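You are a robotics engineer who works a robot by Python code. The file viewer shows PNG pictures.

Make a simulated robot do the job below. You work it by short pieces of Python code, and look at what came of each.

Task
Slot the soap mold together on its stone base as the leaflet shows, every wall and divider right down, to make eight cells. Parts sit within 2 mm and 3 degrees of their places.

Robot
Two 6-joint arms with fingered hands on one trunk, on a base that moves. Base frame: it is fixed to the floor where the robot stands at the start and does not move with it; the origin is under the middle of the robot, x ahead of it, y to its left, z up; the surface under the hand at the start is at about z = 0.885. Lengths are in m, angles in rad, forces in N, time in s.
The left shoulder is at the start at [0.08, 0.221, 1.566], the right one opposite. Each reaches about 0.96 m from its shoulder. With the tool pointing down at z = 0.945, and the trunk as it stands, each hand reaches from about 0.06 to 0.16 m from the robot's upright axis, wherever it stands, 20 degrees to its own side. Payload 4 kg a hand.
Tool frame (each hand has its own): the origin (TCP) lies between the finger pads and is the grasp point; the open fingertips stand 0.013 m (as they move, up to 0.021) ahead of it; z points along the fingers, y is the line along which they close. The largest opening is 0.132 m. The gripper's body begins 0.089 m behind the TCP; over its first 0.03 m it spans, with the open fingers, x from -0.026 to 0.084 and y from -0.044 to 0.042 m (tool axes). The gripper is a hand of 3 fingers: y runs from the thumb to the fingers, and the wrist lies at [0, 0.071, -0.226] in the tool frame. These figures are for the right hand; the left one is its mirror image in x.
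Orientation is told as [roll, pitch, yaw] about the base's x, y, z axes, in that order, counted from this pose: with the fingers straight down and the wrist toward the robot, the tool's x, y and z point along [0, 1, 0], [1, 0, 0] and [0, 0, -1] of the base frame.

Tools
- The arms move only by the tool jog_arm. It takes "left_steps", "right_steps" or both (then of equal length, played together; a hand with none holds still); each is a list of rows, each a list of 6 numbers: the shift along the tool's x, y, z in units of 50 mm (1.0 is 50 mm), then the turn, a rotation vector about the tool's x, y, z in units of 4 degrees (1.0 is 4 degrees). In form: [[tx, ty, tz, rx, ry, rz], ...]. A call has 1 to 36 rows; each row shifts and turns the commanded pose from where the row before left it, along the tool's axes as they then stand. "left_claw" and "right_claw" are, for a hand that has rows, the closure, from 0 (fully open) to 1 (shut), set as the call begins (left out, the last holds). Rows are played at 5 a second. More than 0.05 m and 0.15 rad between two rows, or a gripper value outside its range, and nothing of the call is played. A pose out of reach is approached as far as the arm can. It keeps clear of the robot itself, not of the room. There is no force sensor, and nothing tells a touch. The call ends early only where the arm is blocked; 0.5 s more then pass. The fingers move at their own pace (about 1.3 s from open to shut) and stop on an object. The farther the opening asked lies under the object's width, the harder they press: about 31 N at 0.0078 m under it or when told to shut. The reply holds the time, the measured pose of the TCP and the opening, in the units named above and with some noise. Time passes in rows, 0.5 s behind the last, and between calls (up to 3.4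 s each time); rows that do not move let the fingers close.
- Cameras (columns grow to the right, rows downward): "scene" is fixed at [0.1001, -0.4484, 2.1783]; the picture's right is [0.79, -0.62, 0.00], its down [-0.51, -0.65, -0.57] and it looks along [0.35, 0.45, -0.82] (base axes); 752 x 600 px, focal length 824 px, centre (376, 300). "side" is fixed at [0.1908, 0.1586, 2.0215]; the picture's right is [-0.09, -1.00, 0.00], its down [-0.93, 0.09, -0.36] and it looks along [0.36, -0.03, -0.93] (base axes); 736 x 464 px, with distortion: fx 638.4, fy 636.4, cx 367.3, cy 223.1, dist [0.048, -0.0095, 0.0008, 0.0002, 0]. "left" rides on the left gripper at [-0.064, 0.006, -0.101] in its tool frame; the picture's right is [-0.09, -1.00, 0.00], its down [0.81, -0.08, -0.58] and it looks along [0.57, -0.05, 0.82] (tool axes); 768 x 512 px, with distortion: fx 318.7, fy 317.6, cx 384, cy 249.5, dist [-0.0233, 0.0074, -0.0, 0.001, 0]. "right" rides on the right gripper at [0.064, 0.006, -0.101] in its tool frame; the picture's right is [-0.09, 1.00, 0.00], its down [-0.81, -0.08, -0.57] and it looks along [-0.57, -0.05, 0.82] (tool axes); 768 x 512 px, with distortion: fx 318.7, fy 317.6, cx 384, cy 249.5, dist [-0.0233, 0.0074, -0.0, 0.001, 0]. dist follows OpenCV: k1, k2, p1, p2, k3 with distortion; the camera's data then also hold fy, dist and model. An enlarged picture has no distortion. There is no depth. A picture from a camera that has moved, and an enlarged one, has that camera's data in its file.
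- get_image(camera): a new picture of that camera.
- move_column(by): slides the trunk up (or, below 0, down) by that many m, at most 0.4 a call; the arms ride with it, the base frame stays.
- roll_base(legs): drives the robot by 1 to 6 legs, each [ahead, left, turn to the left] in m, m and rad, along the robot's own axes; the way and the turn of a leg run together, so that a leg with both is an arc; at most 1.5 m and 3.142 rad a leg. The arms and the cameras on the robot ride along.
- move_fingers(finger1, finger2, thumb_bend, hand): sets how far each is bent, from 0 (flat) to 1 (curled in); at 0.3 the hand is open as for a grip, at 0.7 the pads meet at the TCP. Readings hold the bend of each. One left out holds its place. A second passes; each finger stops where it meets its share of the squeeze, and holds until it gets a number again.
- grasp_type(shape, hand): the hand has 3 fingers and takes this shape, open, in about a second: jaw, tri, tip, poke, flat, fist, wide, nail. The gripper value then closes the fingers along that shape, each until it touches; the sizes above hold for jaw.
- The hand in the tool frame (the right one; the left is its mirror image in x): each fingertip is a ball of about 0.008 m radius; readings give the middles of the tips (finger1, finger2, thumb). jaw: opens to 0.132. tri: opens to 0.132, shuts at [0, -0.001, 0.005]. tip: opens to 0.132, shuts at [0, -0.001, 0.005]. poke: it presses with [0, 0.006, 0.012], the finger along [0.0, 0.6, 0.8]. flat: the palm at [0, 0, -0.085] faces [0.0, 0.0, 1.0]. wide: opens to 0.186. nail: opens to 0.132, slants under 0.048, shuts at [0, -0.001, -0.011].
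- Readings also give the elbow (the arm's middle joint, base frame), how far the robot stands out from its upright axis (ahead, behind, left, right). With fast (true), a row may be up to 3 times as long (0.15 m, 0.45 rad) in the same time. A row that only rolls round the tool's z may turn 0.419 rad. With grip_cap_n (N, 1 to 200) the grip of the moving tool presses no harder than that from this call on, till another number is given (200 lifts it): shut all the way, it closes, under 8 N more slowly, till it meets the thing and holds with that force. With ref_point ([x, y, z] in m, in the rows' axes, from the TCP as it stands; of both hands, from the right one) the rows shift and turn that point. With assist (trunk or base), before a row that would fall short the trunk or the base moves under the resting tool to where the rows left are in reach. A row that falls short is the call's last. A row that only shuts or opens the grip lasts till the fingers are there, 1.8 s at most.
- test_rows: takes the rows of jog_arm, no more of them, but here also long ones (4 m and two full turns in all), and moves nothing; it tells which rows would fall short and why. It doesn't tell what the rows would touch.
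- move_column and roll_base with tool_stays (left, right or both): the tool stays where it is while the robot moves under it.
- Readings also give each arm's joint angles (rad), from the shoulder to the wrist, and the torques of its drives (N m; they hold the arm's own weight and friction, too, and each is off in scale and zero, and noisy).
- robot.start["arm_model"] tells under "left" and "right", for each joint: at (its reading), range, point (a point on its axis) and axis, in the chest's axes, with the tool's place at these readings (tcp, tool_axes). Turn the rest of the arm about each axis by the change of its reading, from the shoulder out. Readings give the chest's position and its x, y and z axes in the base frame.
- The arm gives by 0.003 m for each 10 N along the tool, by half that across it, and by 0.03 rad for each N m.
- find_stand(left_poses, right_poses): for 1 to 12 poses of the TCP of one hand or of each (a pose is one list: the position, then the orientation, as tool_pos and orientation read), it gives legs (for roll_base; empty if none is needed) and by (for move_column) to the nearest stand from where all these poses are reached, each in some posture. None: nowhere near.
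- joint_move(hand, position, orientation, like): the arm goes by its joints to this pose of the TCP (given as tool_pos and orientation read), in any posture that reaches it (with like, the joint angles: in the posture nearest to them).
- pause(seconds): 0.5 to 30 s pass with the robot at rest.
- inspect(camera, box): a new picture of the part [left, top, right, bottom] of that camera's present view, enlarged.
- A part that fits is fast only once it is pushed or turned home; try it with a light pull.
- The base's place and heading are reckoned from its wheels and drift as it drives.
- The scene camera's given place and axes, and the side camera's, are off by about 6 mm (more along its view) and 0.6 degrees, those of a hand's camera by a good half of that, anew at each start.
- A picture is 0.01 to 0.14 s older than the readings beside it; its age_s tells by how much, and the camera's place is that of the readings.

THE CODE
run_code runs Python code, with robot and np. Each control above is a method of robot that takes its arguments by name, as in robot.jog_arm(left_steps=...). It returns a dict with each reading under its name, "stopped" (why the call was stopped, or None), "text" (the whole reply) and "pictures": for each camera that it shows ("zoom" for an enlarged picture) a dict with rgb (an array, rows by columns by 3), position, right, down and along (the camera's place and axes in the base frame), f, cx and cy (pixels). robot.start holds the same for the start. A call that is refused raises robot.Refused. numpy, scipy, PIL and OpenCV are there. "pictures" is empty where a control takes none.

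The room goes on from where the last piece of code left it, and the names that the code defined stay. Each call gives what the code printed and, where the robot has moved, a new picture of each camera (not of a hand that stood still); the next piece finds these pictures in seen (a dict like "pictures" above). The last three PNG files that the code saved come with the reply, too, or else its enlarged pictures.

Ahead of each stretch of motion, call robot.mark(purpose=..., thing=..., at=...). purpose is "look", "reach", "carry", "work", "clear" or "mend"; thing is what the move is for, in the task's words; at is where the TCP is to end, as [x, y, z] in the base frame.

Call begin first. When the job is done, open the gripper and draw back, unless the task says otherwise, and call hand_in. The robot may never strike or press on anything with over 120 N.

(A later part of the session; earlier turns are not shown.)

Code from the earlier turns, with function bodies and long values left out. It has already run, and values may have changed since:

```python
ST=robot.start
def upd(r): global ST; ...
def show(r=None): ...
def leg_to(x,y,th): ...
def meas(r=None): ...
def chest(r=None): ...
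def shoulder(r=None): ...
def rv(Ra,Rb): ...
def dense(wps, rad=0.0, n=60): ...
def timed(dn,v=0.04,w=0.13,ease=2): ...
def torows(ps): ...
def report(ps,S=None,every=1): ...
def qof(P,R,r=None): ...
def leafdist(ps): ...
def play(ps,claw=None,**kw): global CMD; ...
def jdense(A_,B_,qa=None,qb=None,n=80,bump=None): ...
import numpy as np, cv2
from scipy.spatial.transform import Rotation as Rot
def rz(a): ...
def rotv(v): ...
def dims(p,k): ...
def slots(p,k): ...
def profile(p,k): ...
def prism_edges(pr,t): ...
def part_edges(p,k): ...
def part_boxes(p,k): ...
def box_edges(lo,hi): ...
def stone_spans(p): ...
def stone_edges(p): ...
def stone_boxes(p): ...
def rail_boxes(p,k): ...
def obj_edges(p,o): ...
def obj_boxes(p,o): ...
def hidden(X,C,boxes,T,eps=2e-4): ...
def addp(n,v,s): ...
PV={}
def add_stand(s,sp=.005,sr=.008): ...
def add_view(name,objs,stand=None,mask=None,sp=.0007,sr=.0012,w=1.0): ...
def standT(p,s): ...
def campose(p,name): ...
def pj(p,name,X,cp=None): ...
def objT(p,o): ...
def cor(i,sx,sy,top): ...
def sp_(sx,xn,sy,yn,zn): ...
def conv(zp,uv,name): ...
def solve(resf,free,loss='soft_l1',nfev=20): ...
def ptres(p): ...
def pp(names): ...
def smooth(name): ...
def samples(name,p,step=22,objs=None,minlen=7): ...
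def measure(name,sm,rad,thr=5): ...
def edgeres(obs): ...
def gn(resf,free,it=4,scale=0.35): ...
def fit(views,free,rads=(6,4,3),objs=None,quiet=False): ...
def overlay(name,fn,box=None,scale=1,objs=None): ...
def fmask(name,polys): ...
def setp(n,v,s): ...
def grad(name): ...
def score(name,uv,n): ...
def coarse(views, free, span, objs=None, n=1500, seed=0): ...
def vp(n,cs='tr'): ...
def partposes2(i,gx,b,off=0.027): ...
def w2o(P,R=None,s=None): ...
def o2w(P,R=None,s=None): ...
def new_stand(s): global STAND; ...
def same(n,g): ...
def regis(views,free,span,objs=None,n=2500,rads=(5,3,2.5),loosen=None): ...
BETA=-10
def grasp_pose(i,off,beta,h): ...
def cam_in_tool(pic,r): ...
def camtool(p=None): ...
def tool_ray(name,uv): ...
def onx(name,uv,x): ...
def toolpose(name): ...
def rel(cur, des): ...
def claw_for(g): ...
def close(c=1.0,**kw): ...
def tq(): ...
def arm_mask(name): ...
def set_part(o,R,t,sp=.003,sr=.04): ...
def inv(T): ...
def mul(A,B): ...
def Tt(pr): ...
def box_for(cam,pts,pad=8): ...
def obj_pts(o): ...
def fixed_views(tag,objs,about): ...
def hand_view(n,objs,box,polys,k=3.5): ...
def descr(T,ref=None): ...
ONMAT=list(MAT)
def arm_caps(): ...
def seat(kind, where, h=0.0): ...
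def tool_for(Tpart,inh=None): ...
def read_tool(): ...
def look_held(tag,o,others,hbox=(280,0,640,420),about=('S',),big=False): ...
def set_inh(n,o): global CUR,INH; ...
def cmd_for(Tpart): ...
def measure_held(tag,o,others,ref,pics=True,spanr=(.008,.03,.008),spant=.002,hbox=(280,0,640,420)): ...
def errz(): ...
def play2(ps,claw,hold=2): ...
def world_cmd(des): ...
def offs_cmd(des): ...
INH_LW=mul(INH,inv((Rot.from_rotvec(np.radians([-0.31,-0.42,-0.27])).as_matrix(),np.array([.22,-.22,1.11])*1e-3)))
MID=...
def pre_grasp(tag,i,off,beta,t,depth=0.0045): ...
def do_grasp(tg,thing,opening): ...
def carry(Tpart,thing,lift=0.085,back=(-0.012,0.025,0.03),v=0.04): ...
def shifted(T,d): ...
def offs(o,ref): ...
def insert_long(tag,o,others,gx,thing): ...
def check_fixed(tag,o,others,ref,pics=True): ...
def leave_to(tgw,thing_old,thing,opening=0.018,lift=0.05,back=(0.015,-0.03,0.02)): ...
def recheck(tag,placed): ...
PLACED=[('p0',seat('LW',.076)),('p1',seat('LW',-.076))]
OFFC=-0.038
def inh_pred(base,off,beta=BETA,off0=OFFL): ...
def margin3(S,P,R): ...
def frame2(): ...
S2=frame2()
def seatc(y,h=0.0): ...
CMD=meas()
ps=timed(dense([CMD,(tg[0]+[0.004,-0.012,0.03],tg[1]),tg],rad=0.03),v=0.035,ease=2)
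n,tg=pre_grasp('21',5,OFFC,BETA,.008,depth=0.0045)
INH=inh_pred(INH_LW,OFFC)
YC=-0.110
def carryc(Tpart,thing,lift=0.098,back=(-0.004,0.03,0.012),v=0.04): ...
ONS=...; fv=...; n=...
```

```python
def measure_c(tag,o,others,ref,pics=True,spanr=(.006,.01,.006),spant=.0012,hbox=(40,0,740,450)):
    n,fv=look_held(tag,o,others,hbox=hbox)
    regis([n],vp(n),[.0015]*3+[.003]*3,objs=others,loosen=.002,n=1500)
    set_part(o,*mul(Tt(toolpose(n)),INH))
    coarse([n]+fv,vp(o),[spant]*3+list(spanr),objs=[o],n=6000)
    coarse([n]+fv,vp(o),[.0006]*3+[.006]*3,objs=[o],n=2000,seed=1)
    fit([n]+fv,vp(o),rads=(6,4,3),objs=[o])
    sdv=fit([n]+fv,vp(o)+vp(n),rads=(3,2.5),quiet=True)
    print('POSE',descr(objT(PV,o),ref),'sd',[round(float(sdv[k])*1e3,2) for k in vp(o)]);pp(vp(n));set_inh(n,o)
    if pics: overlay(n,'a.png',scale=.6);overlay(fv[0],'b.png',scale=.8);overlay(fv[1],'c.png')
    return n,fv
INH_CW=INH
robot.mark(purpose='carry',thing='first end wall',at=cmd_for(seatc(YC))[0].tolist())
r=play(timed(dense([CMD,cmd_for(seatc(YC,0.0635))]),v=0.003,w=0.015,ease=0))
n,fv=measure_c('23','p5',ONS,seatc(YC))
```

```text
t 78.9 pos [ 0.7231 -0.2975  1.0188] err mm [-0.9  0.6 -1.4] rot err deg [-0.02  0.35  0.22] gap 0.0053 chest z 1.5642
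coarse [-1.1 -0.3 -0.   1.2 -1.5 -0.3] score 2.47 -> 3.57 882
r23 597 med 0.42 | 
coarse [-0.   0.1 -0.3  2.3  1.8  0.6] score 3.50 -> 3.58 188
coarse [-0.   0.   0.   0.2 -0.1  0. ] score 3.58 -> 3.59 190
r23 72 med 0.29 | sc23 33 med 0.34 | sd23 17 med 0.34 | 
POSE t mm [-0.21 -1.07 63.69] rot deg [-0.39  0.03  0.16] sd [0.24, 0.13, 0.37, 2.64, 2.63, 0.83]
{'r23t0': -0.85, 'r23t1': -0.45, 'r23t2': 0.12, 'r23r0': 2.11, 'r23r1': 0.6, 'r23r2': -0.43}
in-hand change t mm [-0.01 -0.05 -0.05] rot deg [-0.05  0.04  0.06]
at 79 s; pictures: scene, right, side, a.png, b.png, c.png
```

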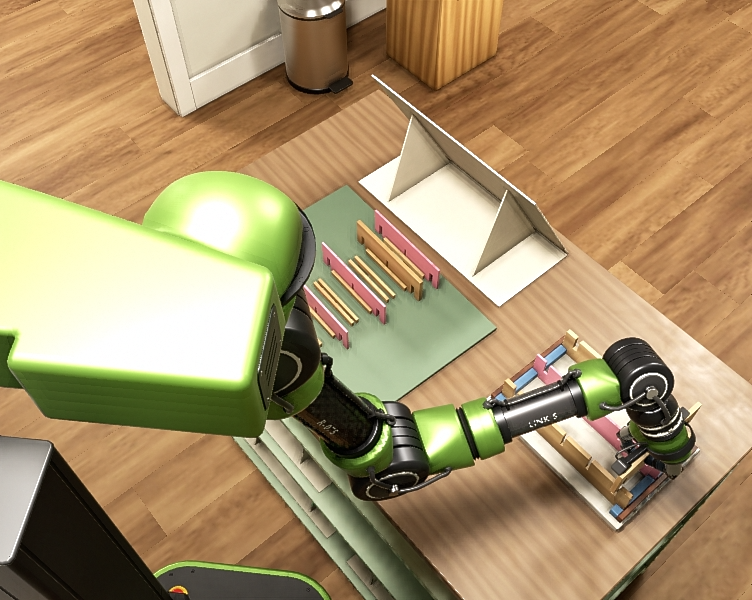

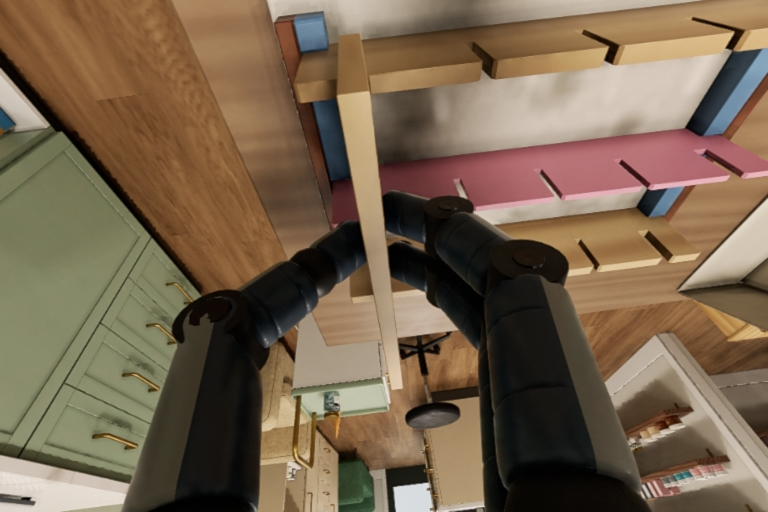

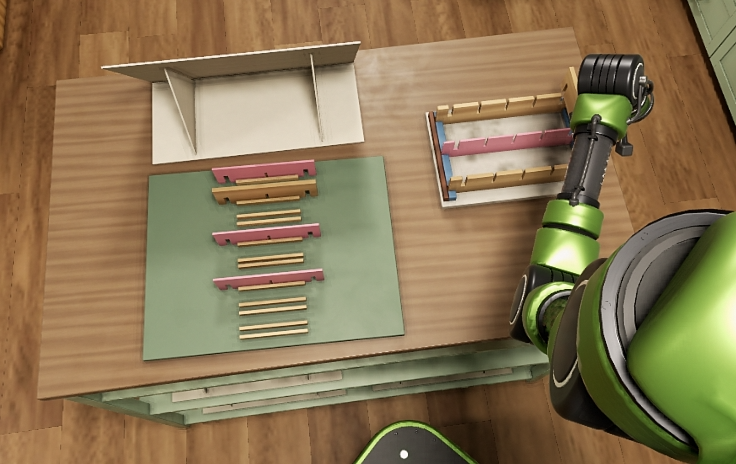

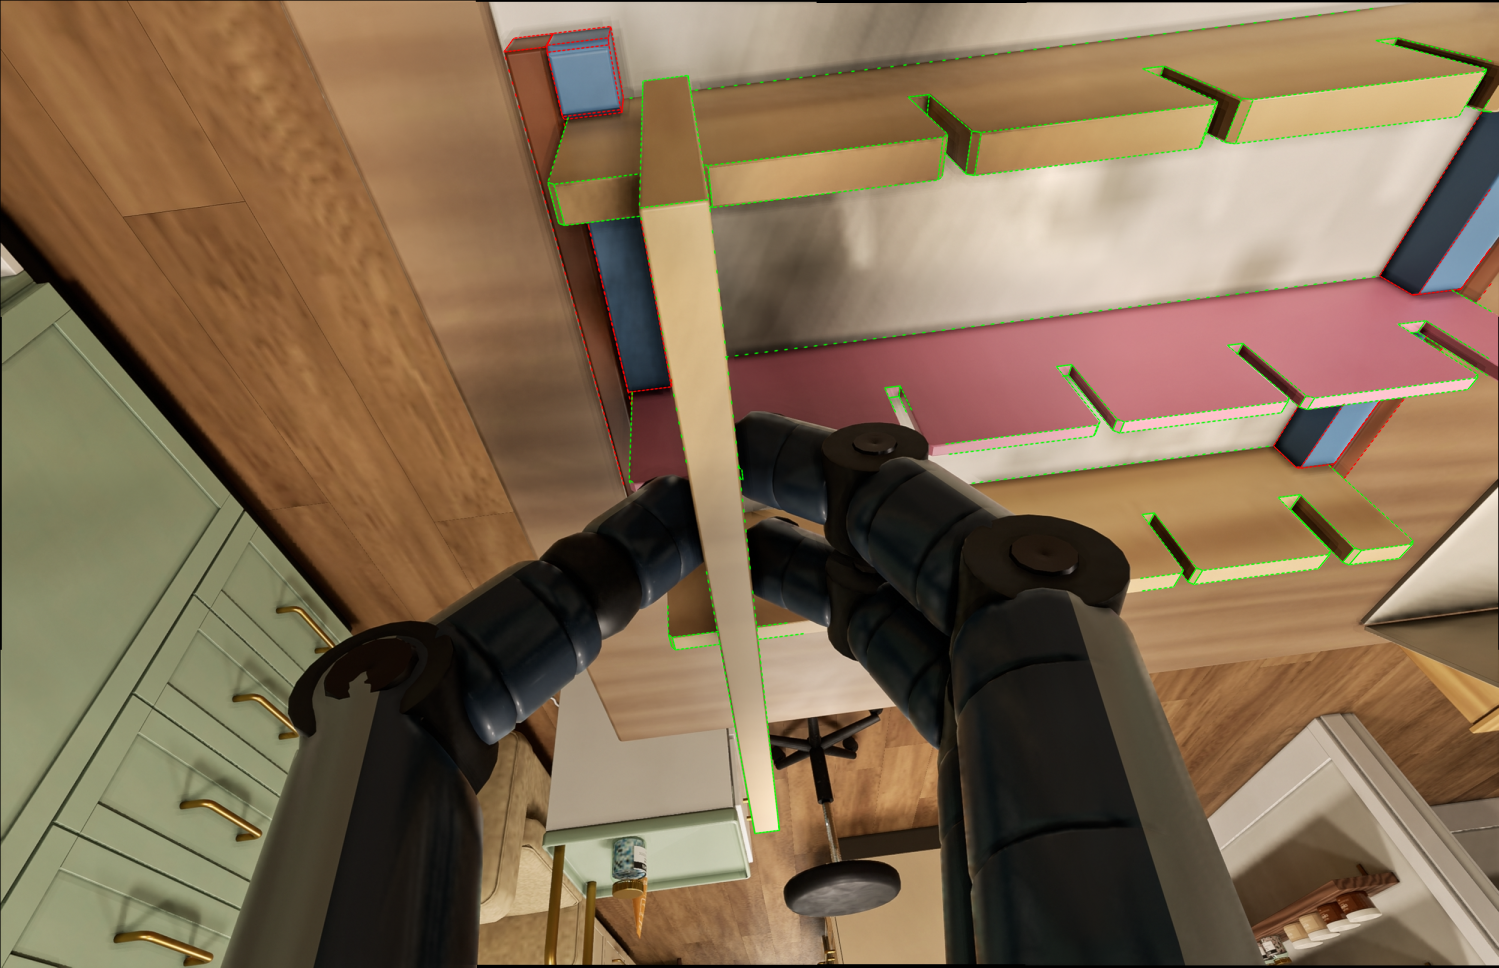

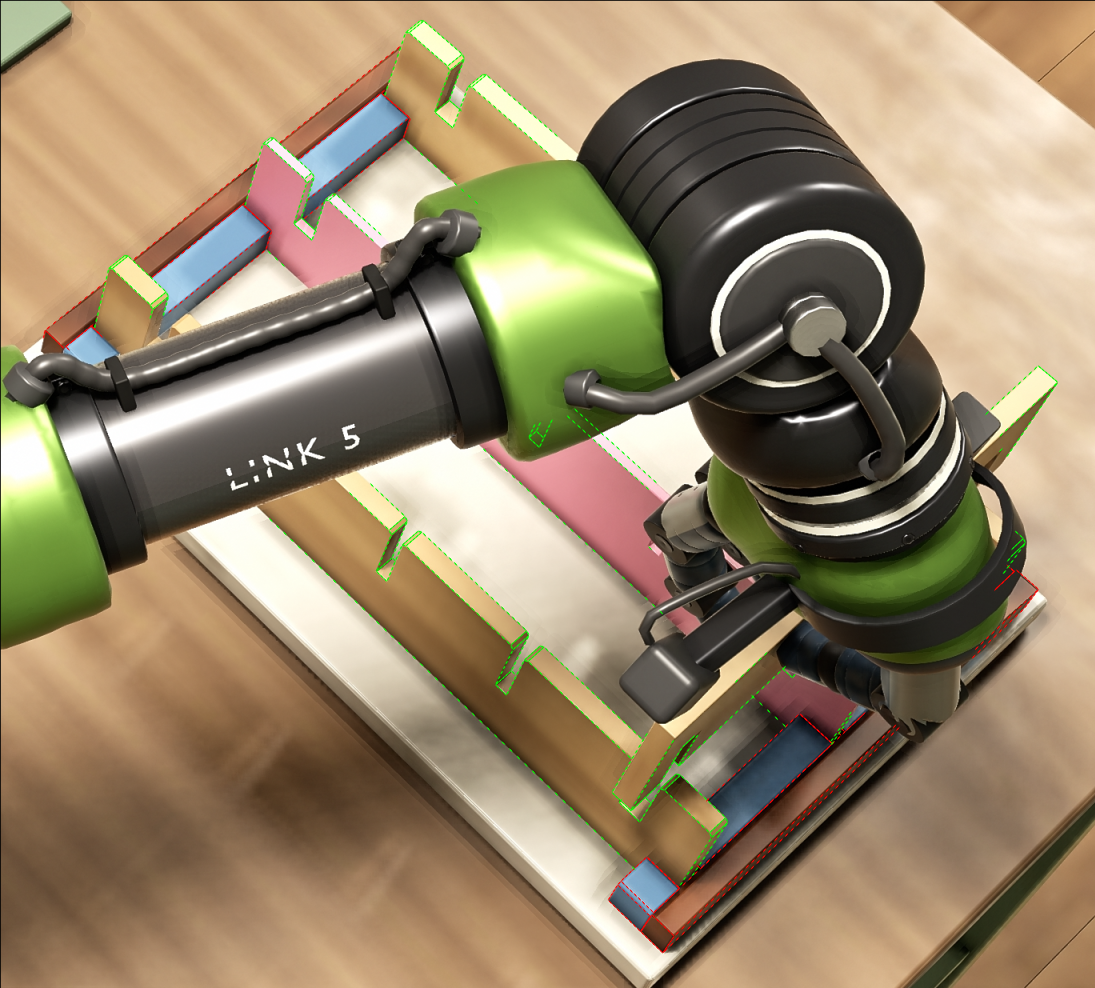

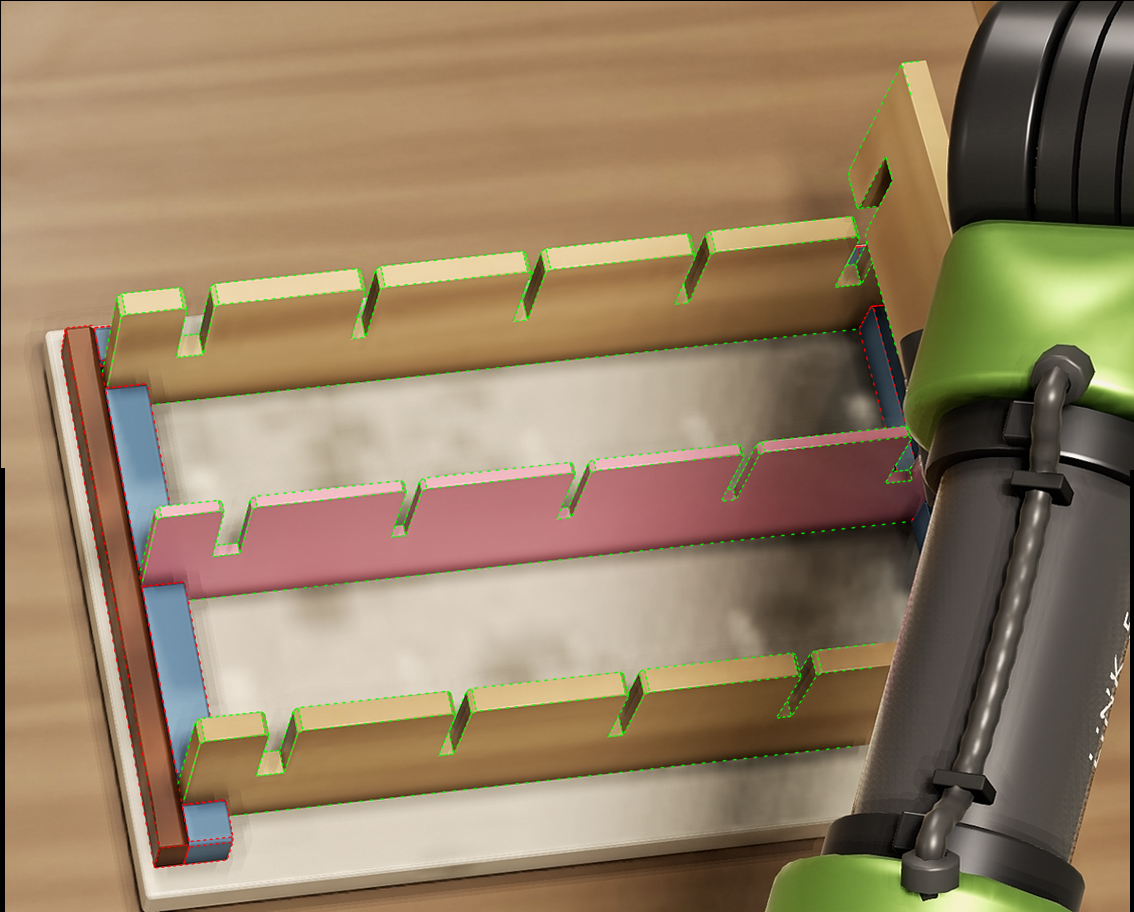

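```python
print(tq())
a_=cmd_for(seatc(YC,0.0622));b=cmd_for(seatc(YC,0.054));c=cmd_for(seatc(YC,0.0345))
r=play(timed(dense([CMD,a_,b]),v=0.003,w=0.008,ease=0));print(tq())
if errz()<0.001:
    r=play(timed(dense([CMD,c]),v=0.007,ease=0));print(tq())
n,fv=measure_c('24','p5',ONS,seatc(YC),pics=False)
overlay(n,'a.png',scale=.6)
```

```text
[ 0.26 12.16  0.56  8.25 -0.17  0.34 -0.06]
t 80.1 pos [ 0.7234 -0.2966  1.01  ] err mm [-1.4  1.6 -0.2] rot err deg [ 0.02 -0.01 -0.14] gap 0.0053 chest z 1.5642
[ 0.87 11.95  0.51  8.81 -0.03  0.36 -0.17]
t 81.1 pos [ 0.7241 -0.2979  0.9906] err mm [-0.9  0.3 -0.1] rot err deg [ 0.02 -0.01 -0.14] gap 0.0054 chest z 1.5642
[ 0.4  12.08  0.56  8.32 -0.14  0.35 -0.07]
coarse [-1.2 -0.3 -0.4  2.3 -1.5  1.4] score 2.00 -> 3.51 857
r24 572 med 0.45 | 
coarse [-0.  -0.1 -0.5  1.1  2.7 -1. ] score 3.41 -> 3.57 183
coarse [-0.5  0.3  0.6 -0.1  5.   3.6] score 3.57 -> 3.58 182
r24 73 med 0.31 | sc24 32 med 0.39 | sd24 13 med 0.38 | 
POSE t mm [-0.27  0.13 34.93] rot deg [-0.09  0.06 -0.31] sd [0.24, 0.14, 0.38, 2.72, 2.67, 0.83]
{'r24t0': -1.14, 'r24t1': -0.23, 'r24t2': -0.19, 'r24r0': 2.1, 'r24r1': -0.14, 'r24r2': 0.76}
in-hand change t mm [-0.05 -0.28  0.15] rot deg [-0.38  0.07  0.07]
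at 81 s; pictures: scene, right, side, a.png
```

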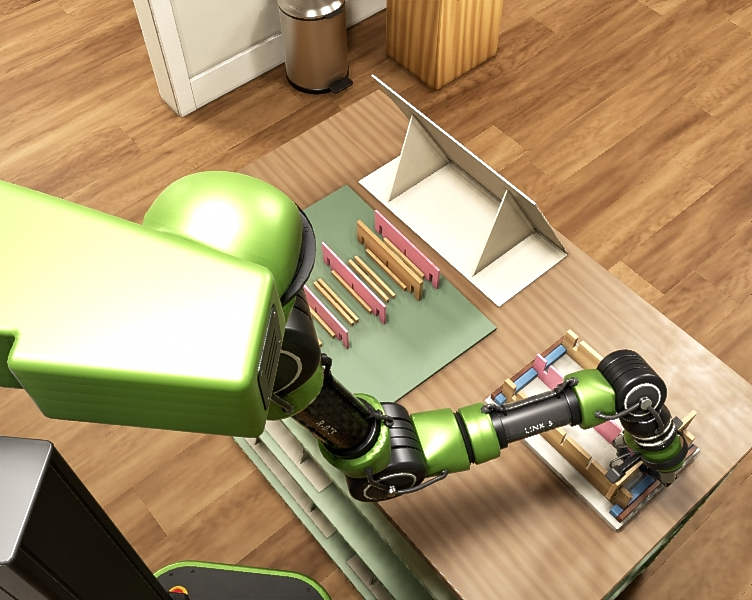

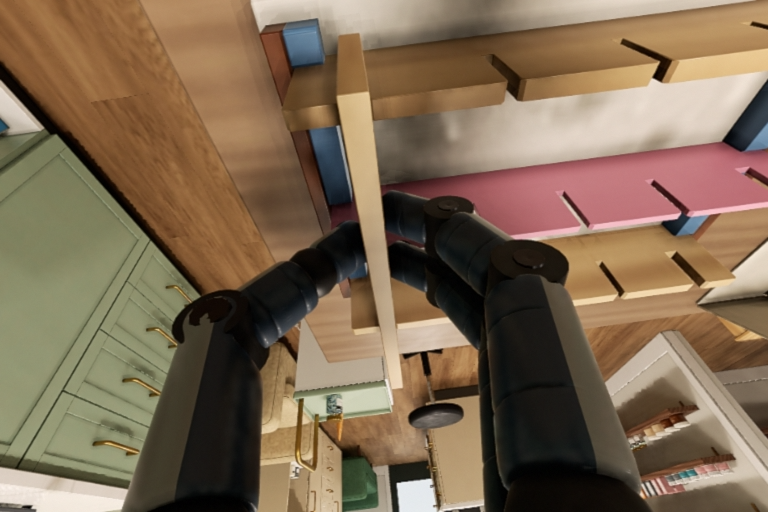

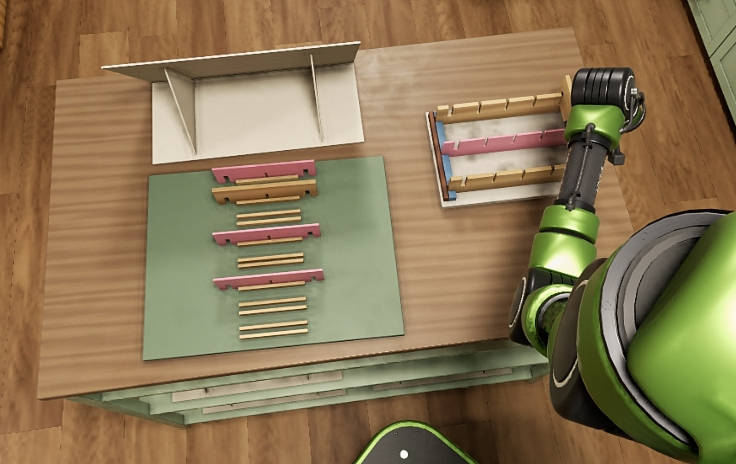

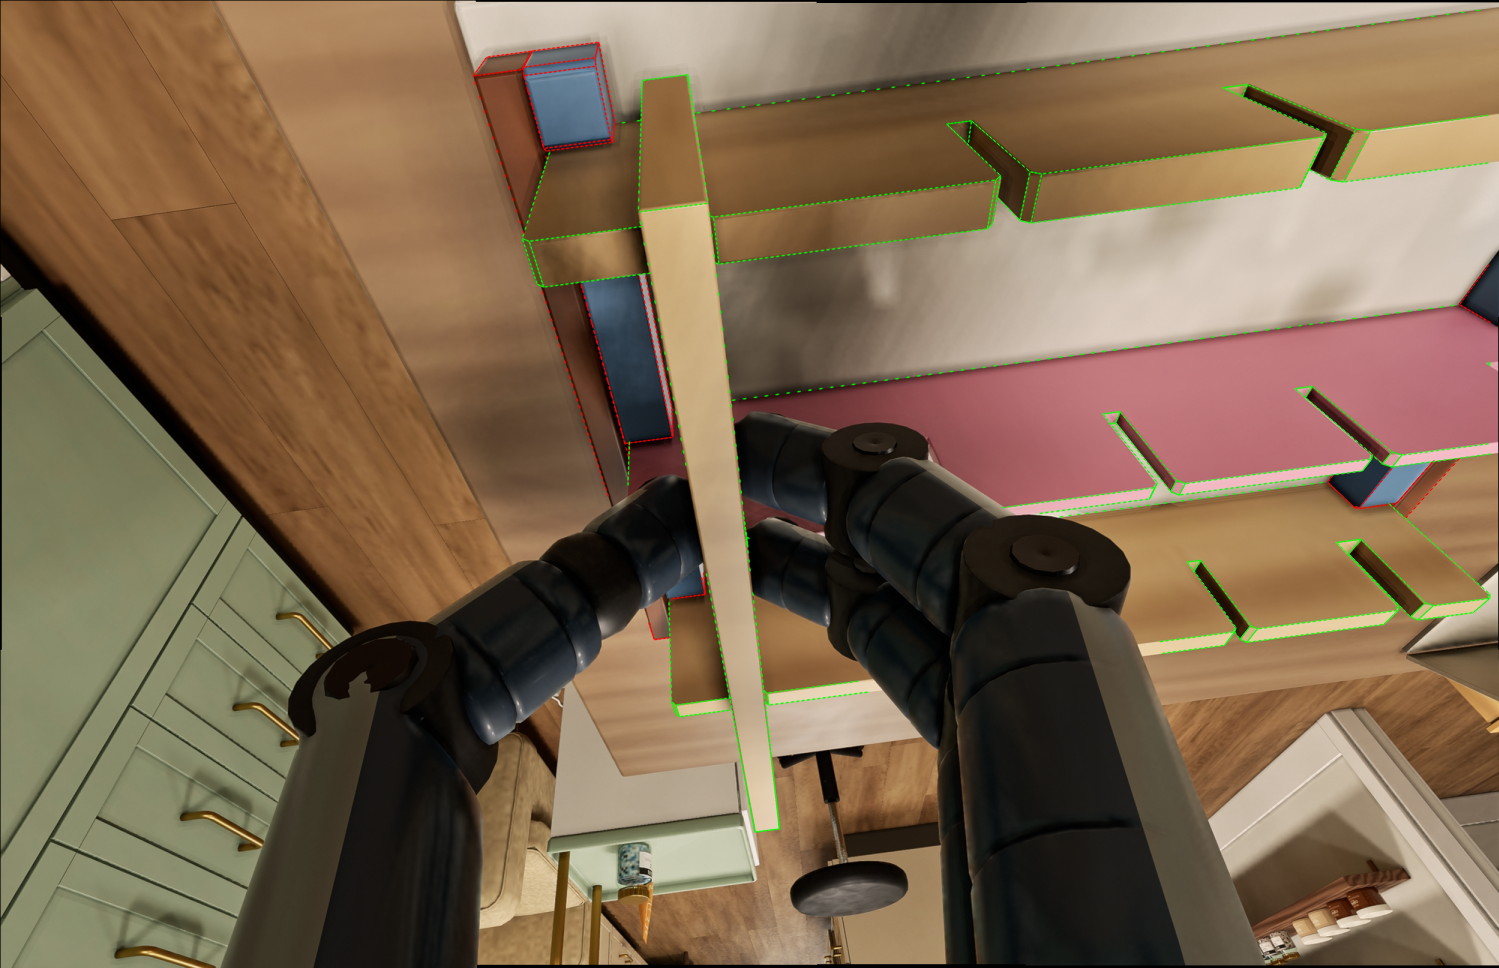

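```python
def half_to(y,h,gain=0.6):
    # apply only part of the small remaining turn: the wrist overshoots tiny turns
    t=cmd_for(seatc(y,h));Rn=CMD[1]@rotv(gain*rv(CMD[1],t[1]))
    piv=INH[1]+INH[0]@[0,0,0.03]
    return (t[0]+t[1]@piv-Rn@piv,Rn)
b=half_to(YC,0.023);a_=(b[0]+[0,0,0.0095],b[1]);c=(b[0]+[0,0,-0.0245],b[1])
r=play(timed(dense([CMD,a_,b]),v=0.003,w=0.008,ease=0));print(tq())
if errz()<0.0015:
    r=play(timed(dense([CMD,c]),v=0.006,ease=0));print(tq())
n,fv=measure_c('25','p5',ONS,seatc(YC))
```

```text
t 82.7 pos [ 0.7236 -0.2973  0.9774] err mm [-1.2  1.3 -1.4] rot err deg [-0.12  0.1   0.08] gap 0.0054 chest z 1.5642
[ 0.39 11.68  0.64  8.76 -0.07  0.33 -0.08]
t 84.1 pos [ 0.724  -0.2987  0.9555] err mm [-0.8 -0.1  1.2] rot err deg [-0.12  0.04  0.07] gap 0.0058 chest z 1.564
[ 0.14 10.48  0.55  6.35  0.07 -0.06 -0.18]
coarse [-1.8 -0.7  0.2  1.2 -1.6  2.1] score 1.85 -> 3.51 807
r25 537 med 0.47 | 
coarse [-0.4 -0.4 -0.  -0.8  5.8 -5.9] score 3.00 -> 3.62 161
coarse [ 0.   0.  -0.1 -0.1  0.4  0.2] score 3.63 -> 3.64 159
r25 74 med 0.26 | sc25 24 med 0.20 | sd25 10 med 0.22 | 
POSE t mm [-0.14 -0.67  0.32] rot deg [-0.41 -0.14 -0.15] sd [0.26, 0.18, 0.41, 3.34, 2.72, 0.92]
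{'r25t0': -1.91, 'r25t1': -0.55, 'r25t2': 0.45, 'r25r0': 0.62, 'r25r1': -0.98, 'r25r2': 1.58}
in-hand change t mm [ 0.45 -0.22 -0.01] rot deg [-0.29 -0.08 -0.34]
at 84 s; pictures: scene, right, side, a.png, b.png, c.png
```

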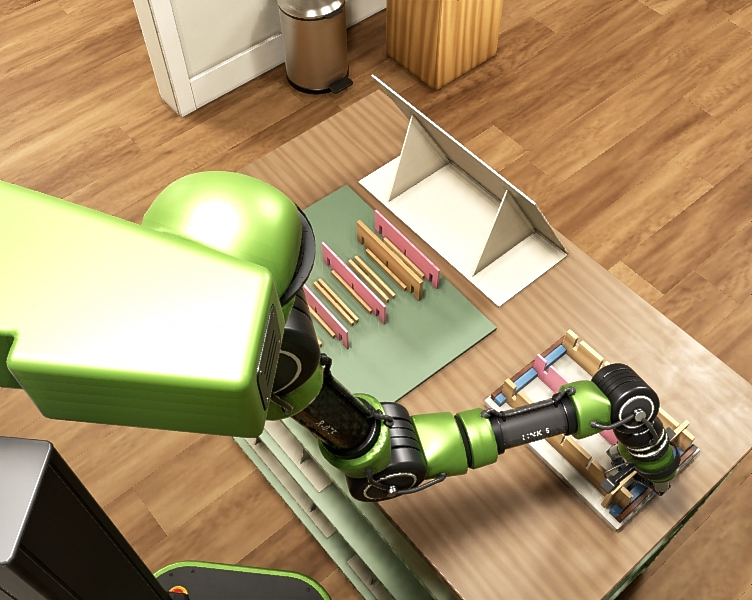

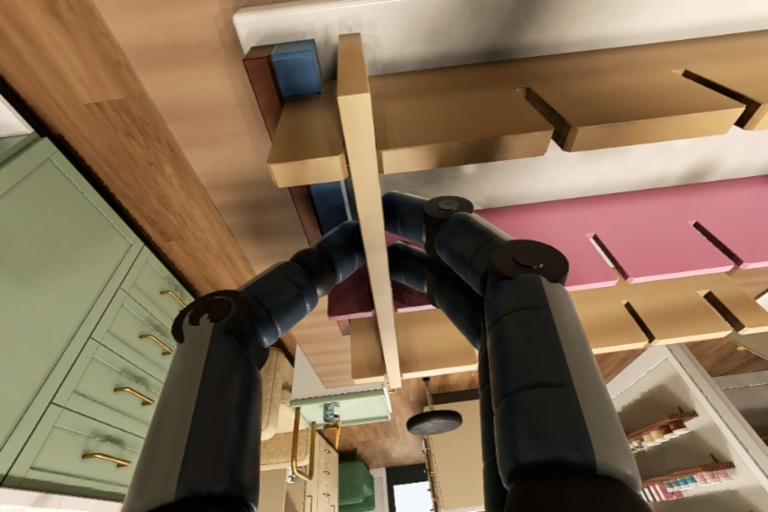

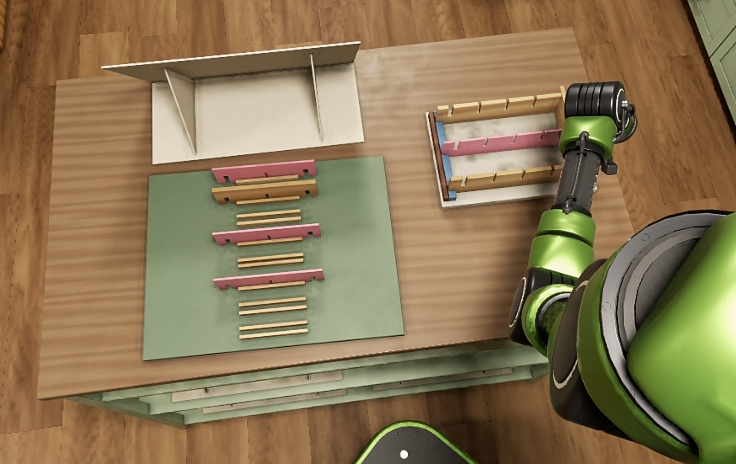

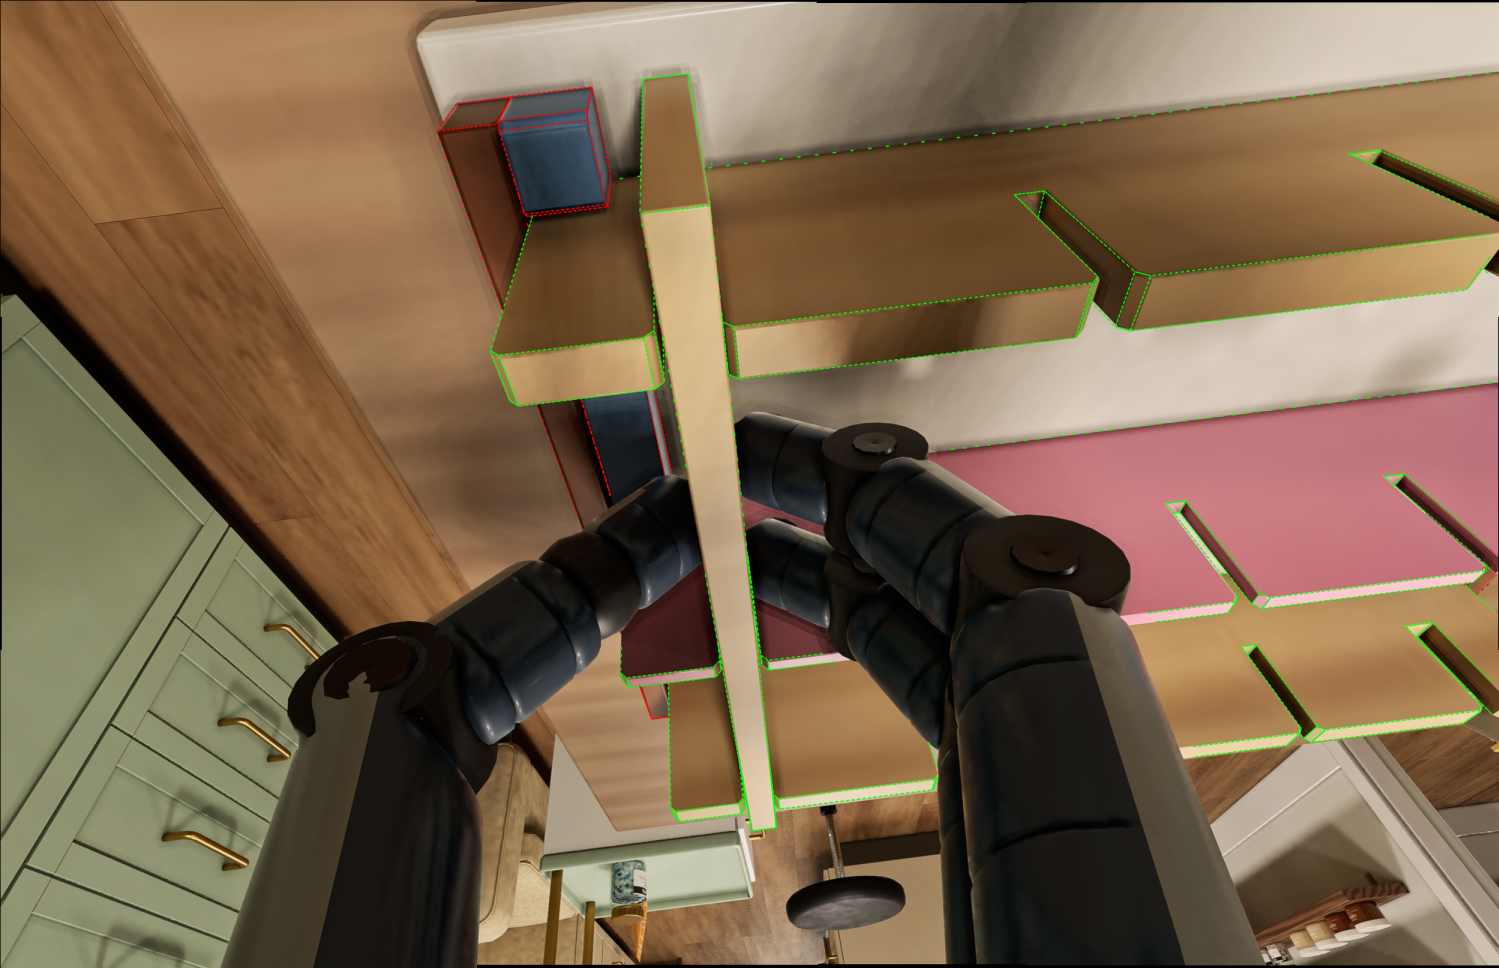

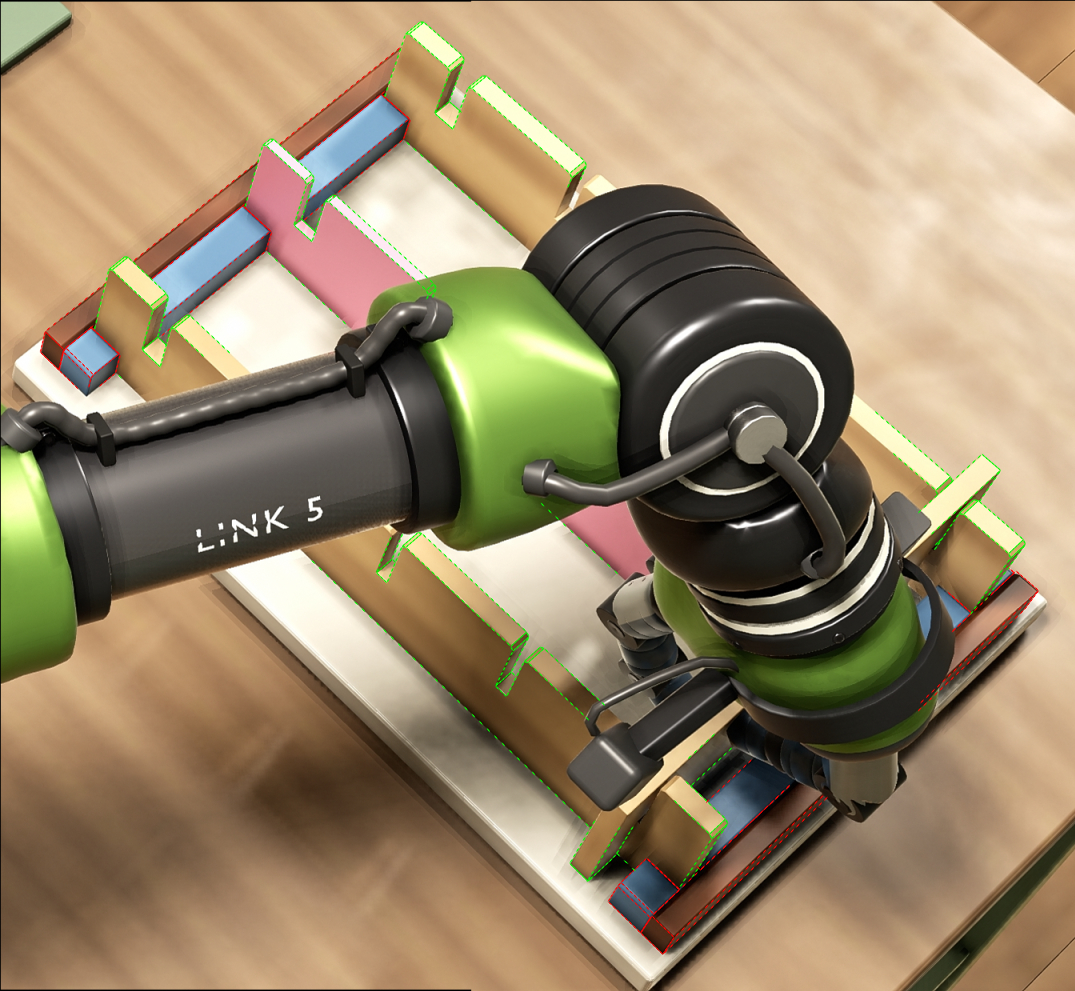

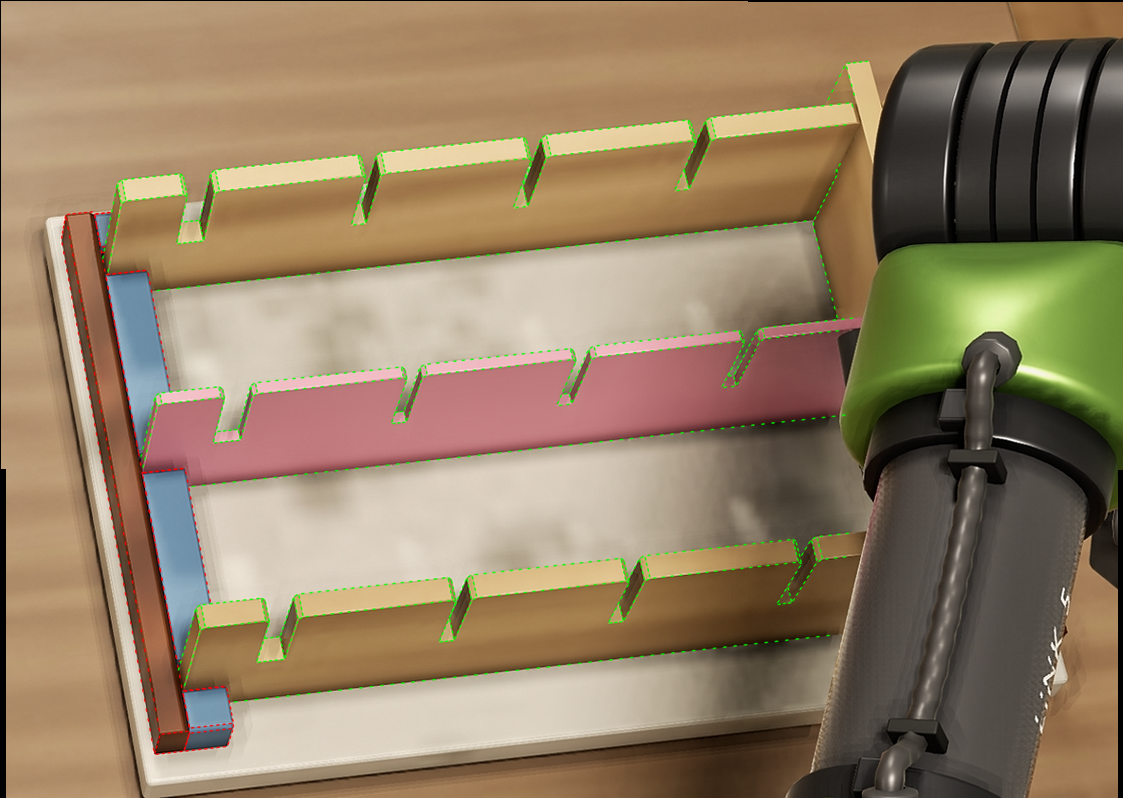

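```python
def leave_to(tgw,thing,opening=0.018,lift=0.05,back=(0.003,-0.03,0.02)):
    tg=w2o(*tgw)
    w1=(CMD[0]+[0,0,lift],CMD[1]);w2=(tg[0]+back,tg[1])
    ps=timed(dense([CMD,w1,w2,tg],rad=[0,0.025,0.03,0]),v=0.045,w=0.13,ease=3);report(ps,every=4)
    robot.mark(purpose='reach',thing=thing,at=tg[0].tolist())
    return play2(ps,claw_for(opening))
leave_to(grasp_pose(6,OFFC,BETA,0.085),'second end wall',opening=0.019)
set_part('p5',*seatc(YC),sp=.001,sr=.01);PLACED.append(('p5',seatc(YC)));ONS.append('p5')
fv=recheck('26',PLACED)
n,tg=pre_grasp('27',6,OFFC,BETA,.008,depth=0.0045)
overlay(n,'a.png',scale=.6);overlay(fv[0],'b.png');overlay(fv[1],'c.png')
```

```text
0 [ 0.725 -0.299  0.954] az -0.41 q4 1.36 q5 -0.52 q6 -1.20 q7 -1.82 D 0.607 E [ 0.36 -0.11  1.21]
4 [ 0.723 -0.232  1.003] az -0.29 q4 1.61 q5 -0.47 q6 -1.30 q7 -1.98 D 0.551 E [ 0.34 -0.09  1.2 ]
8 [ 0.718 -0.063  1.001] az 0.04 q4 1.74 q5 -0.41 q6 -1.22 q7 -2.15 D 0.522 E [ 0.3  -0.06  1.19]
12 [0.713 0.106 0.999] az 0.37 q4 1.66 q5 -0.35 q6 -1.14 q7 -2.31 D 0.539 E [ 0.31 -0.03  1.19]
16 [0.708 0.242 0.983] az 0.60 q4 1.43 q5 -0.31 q6 -1.02 q7 -2.40 D 0.593 E [0.35 0.01 1.21]
17 [0.707 0.251 0.977] az 0.61 q4 1.39 q5 -0.32 q6 -1.00 q7 -2.37 D 0.600 E [0.35 0.02 1.21]
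t 89.6 pos [0.7064 0.253  0.9761] err mm [-0.7  1.9 -0.9] rot err deg [-0.2   0.17 -0.15] gap 0.0191 chest z 1.5654
p0 t mm [-0.05 -0.27 -0.58] rot deg [ 0.05 -0.24  0.02]
p1 t mm [ 0.13  0.02 -0.48] rot deg [ 0.03 -0.21  0.01]
p3 t mm [ 0.02  0.26 -0.44] rot deg [ 0.01 -0.24 -0.  ]
p5 t mm [-0.19 -0.37 -0.09] rot deg [-0.2  -0.06 -0.12]
coarse [-0.3 -0.6 -0.5 -0.2 -1.7 -1.6] score 2.70 -> 3.17 417
r27 278 med 0.41 | 
{'r27t0': -0.3, 'r27t1': -0.54, 'r27t2': -0.44, 'r27r0': -0.64, 'r27r1': -1.6, 'r27r2': -1.08}
to grasp t mm [ 4.3  -0.83 26.98] rot deg [ 0.07 -0.2  -0.26]
at 90 s; pictures: scene, right, side, a.png, b.png, c.png
```

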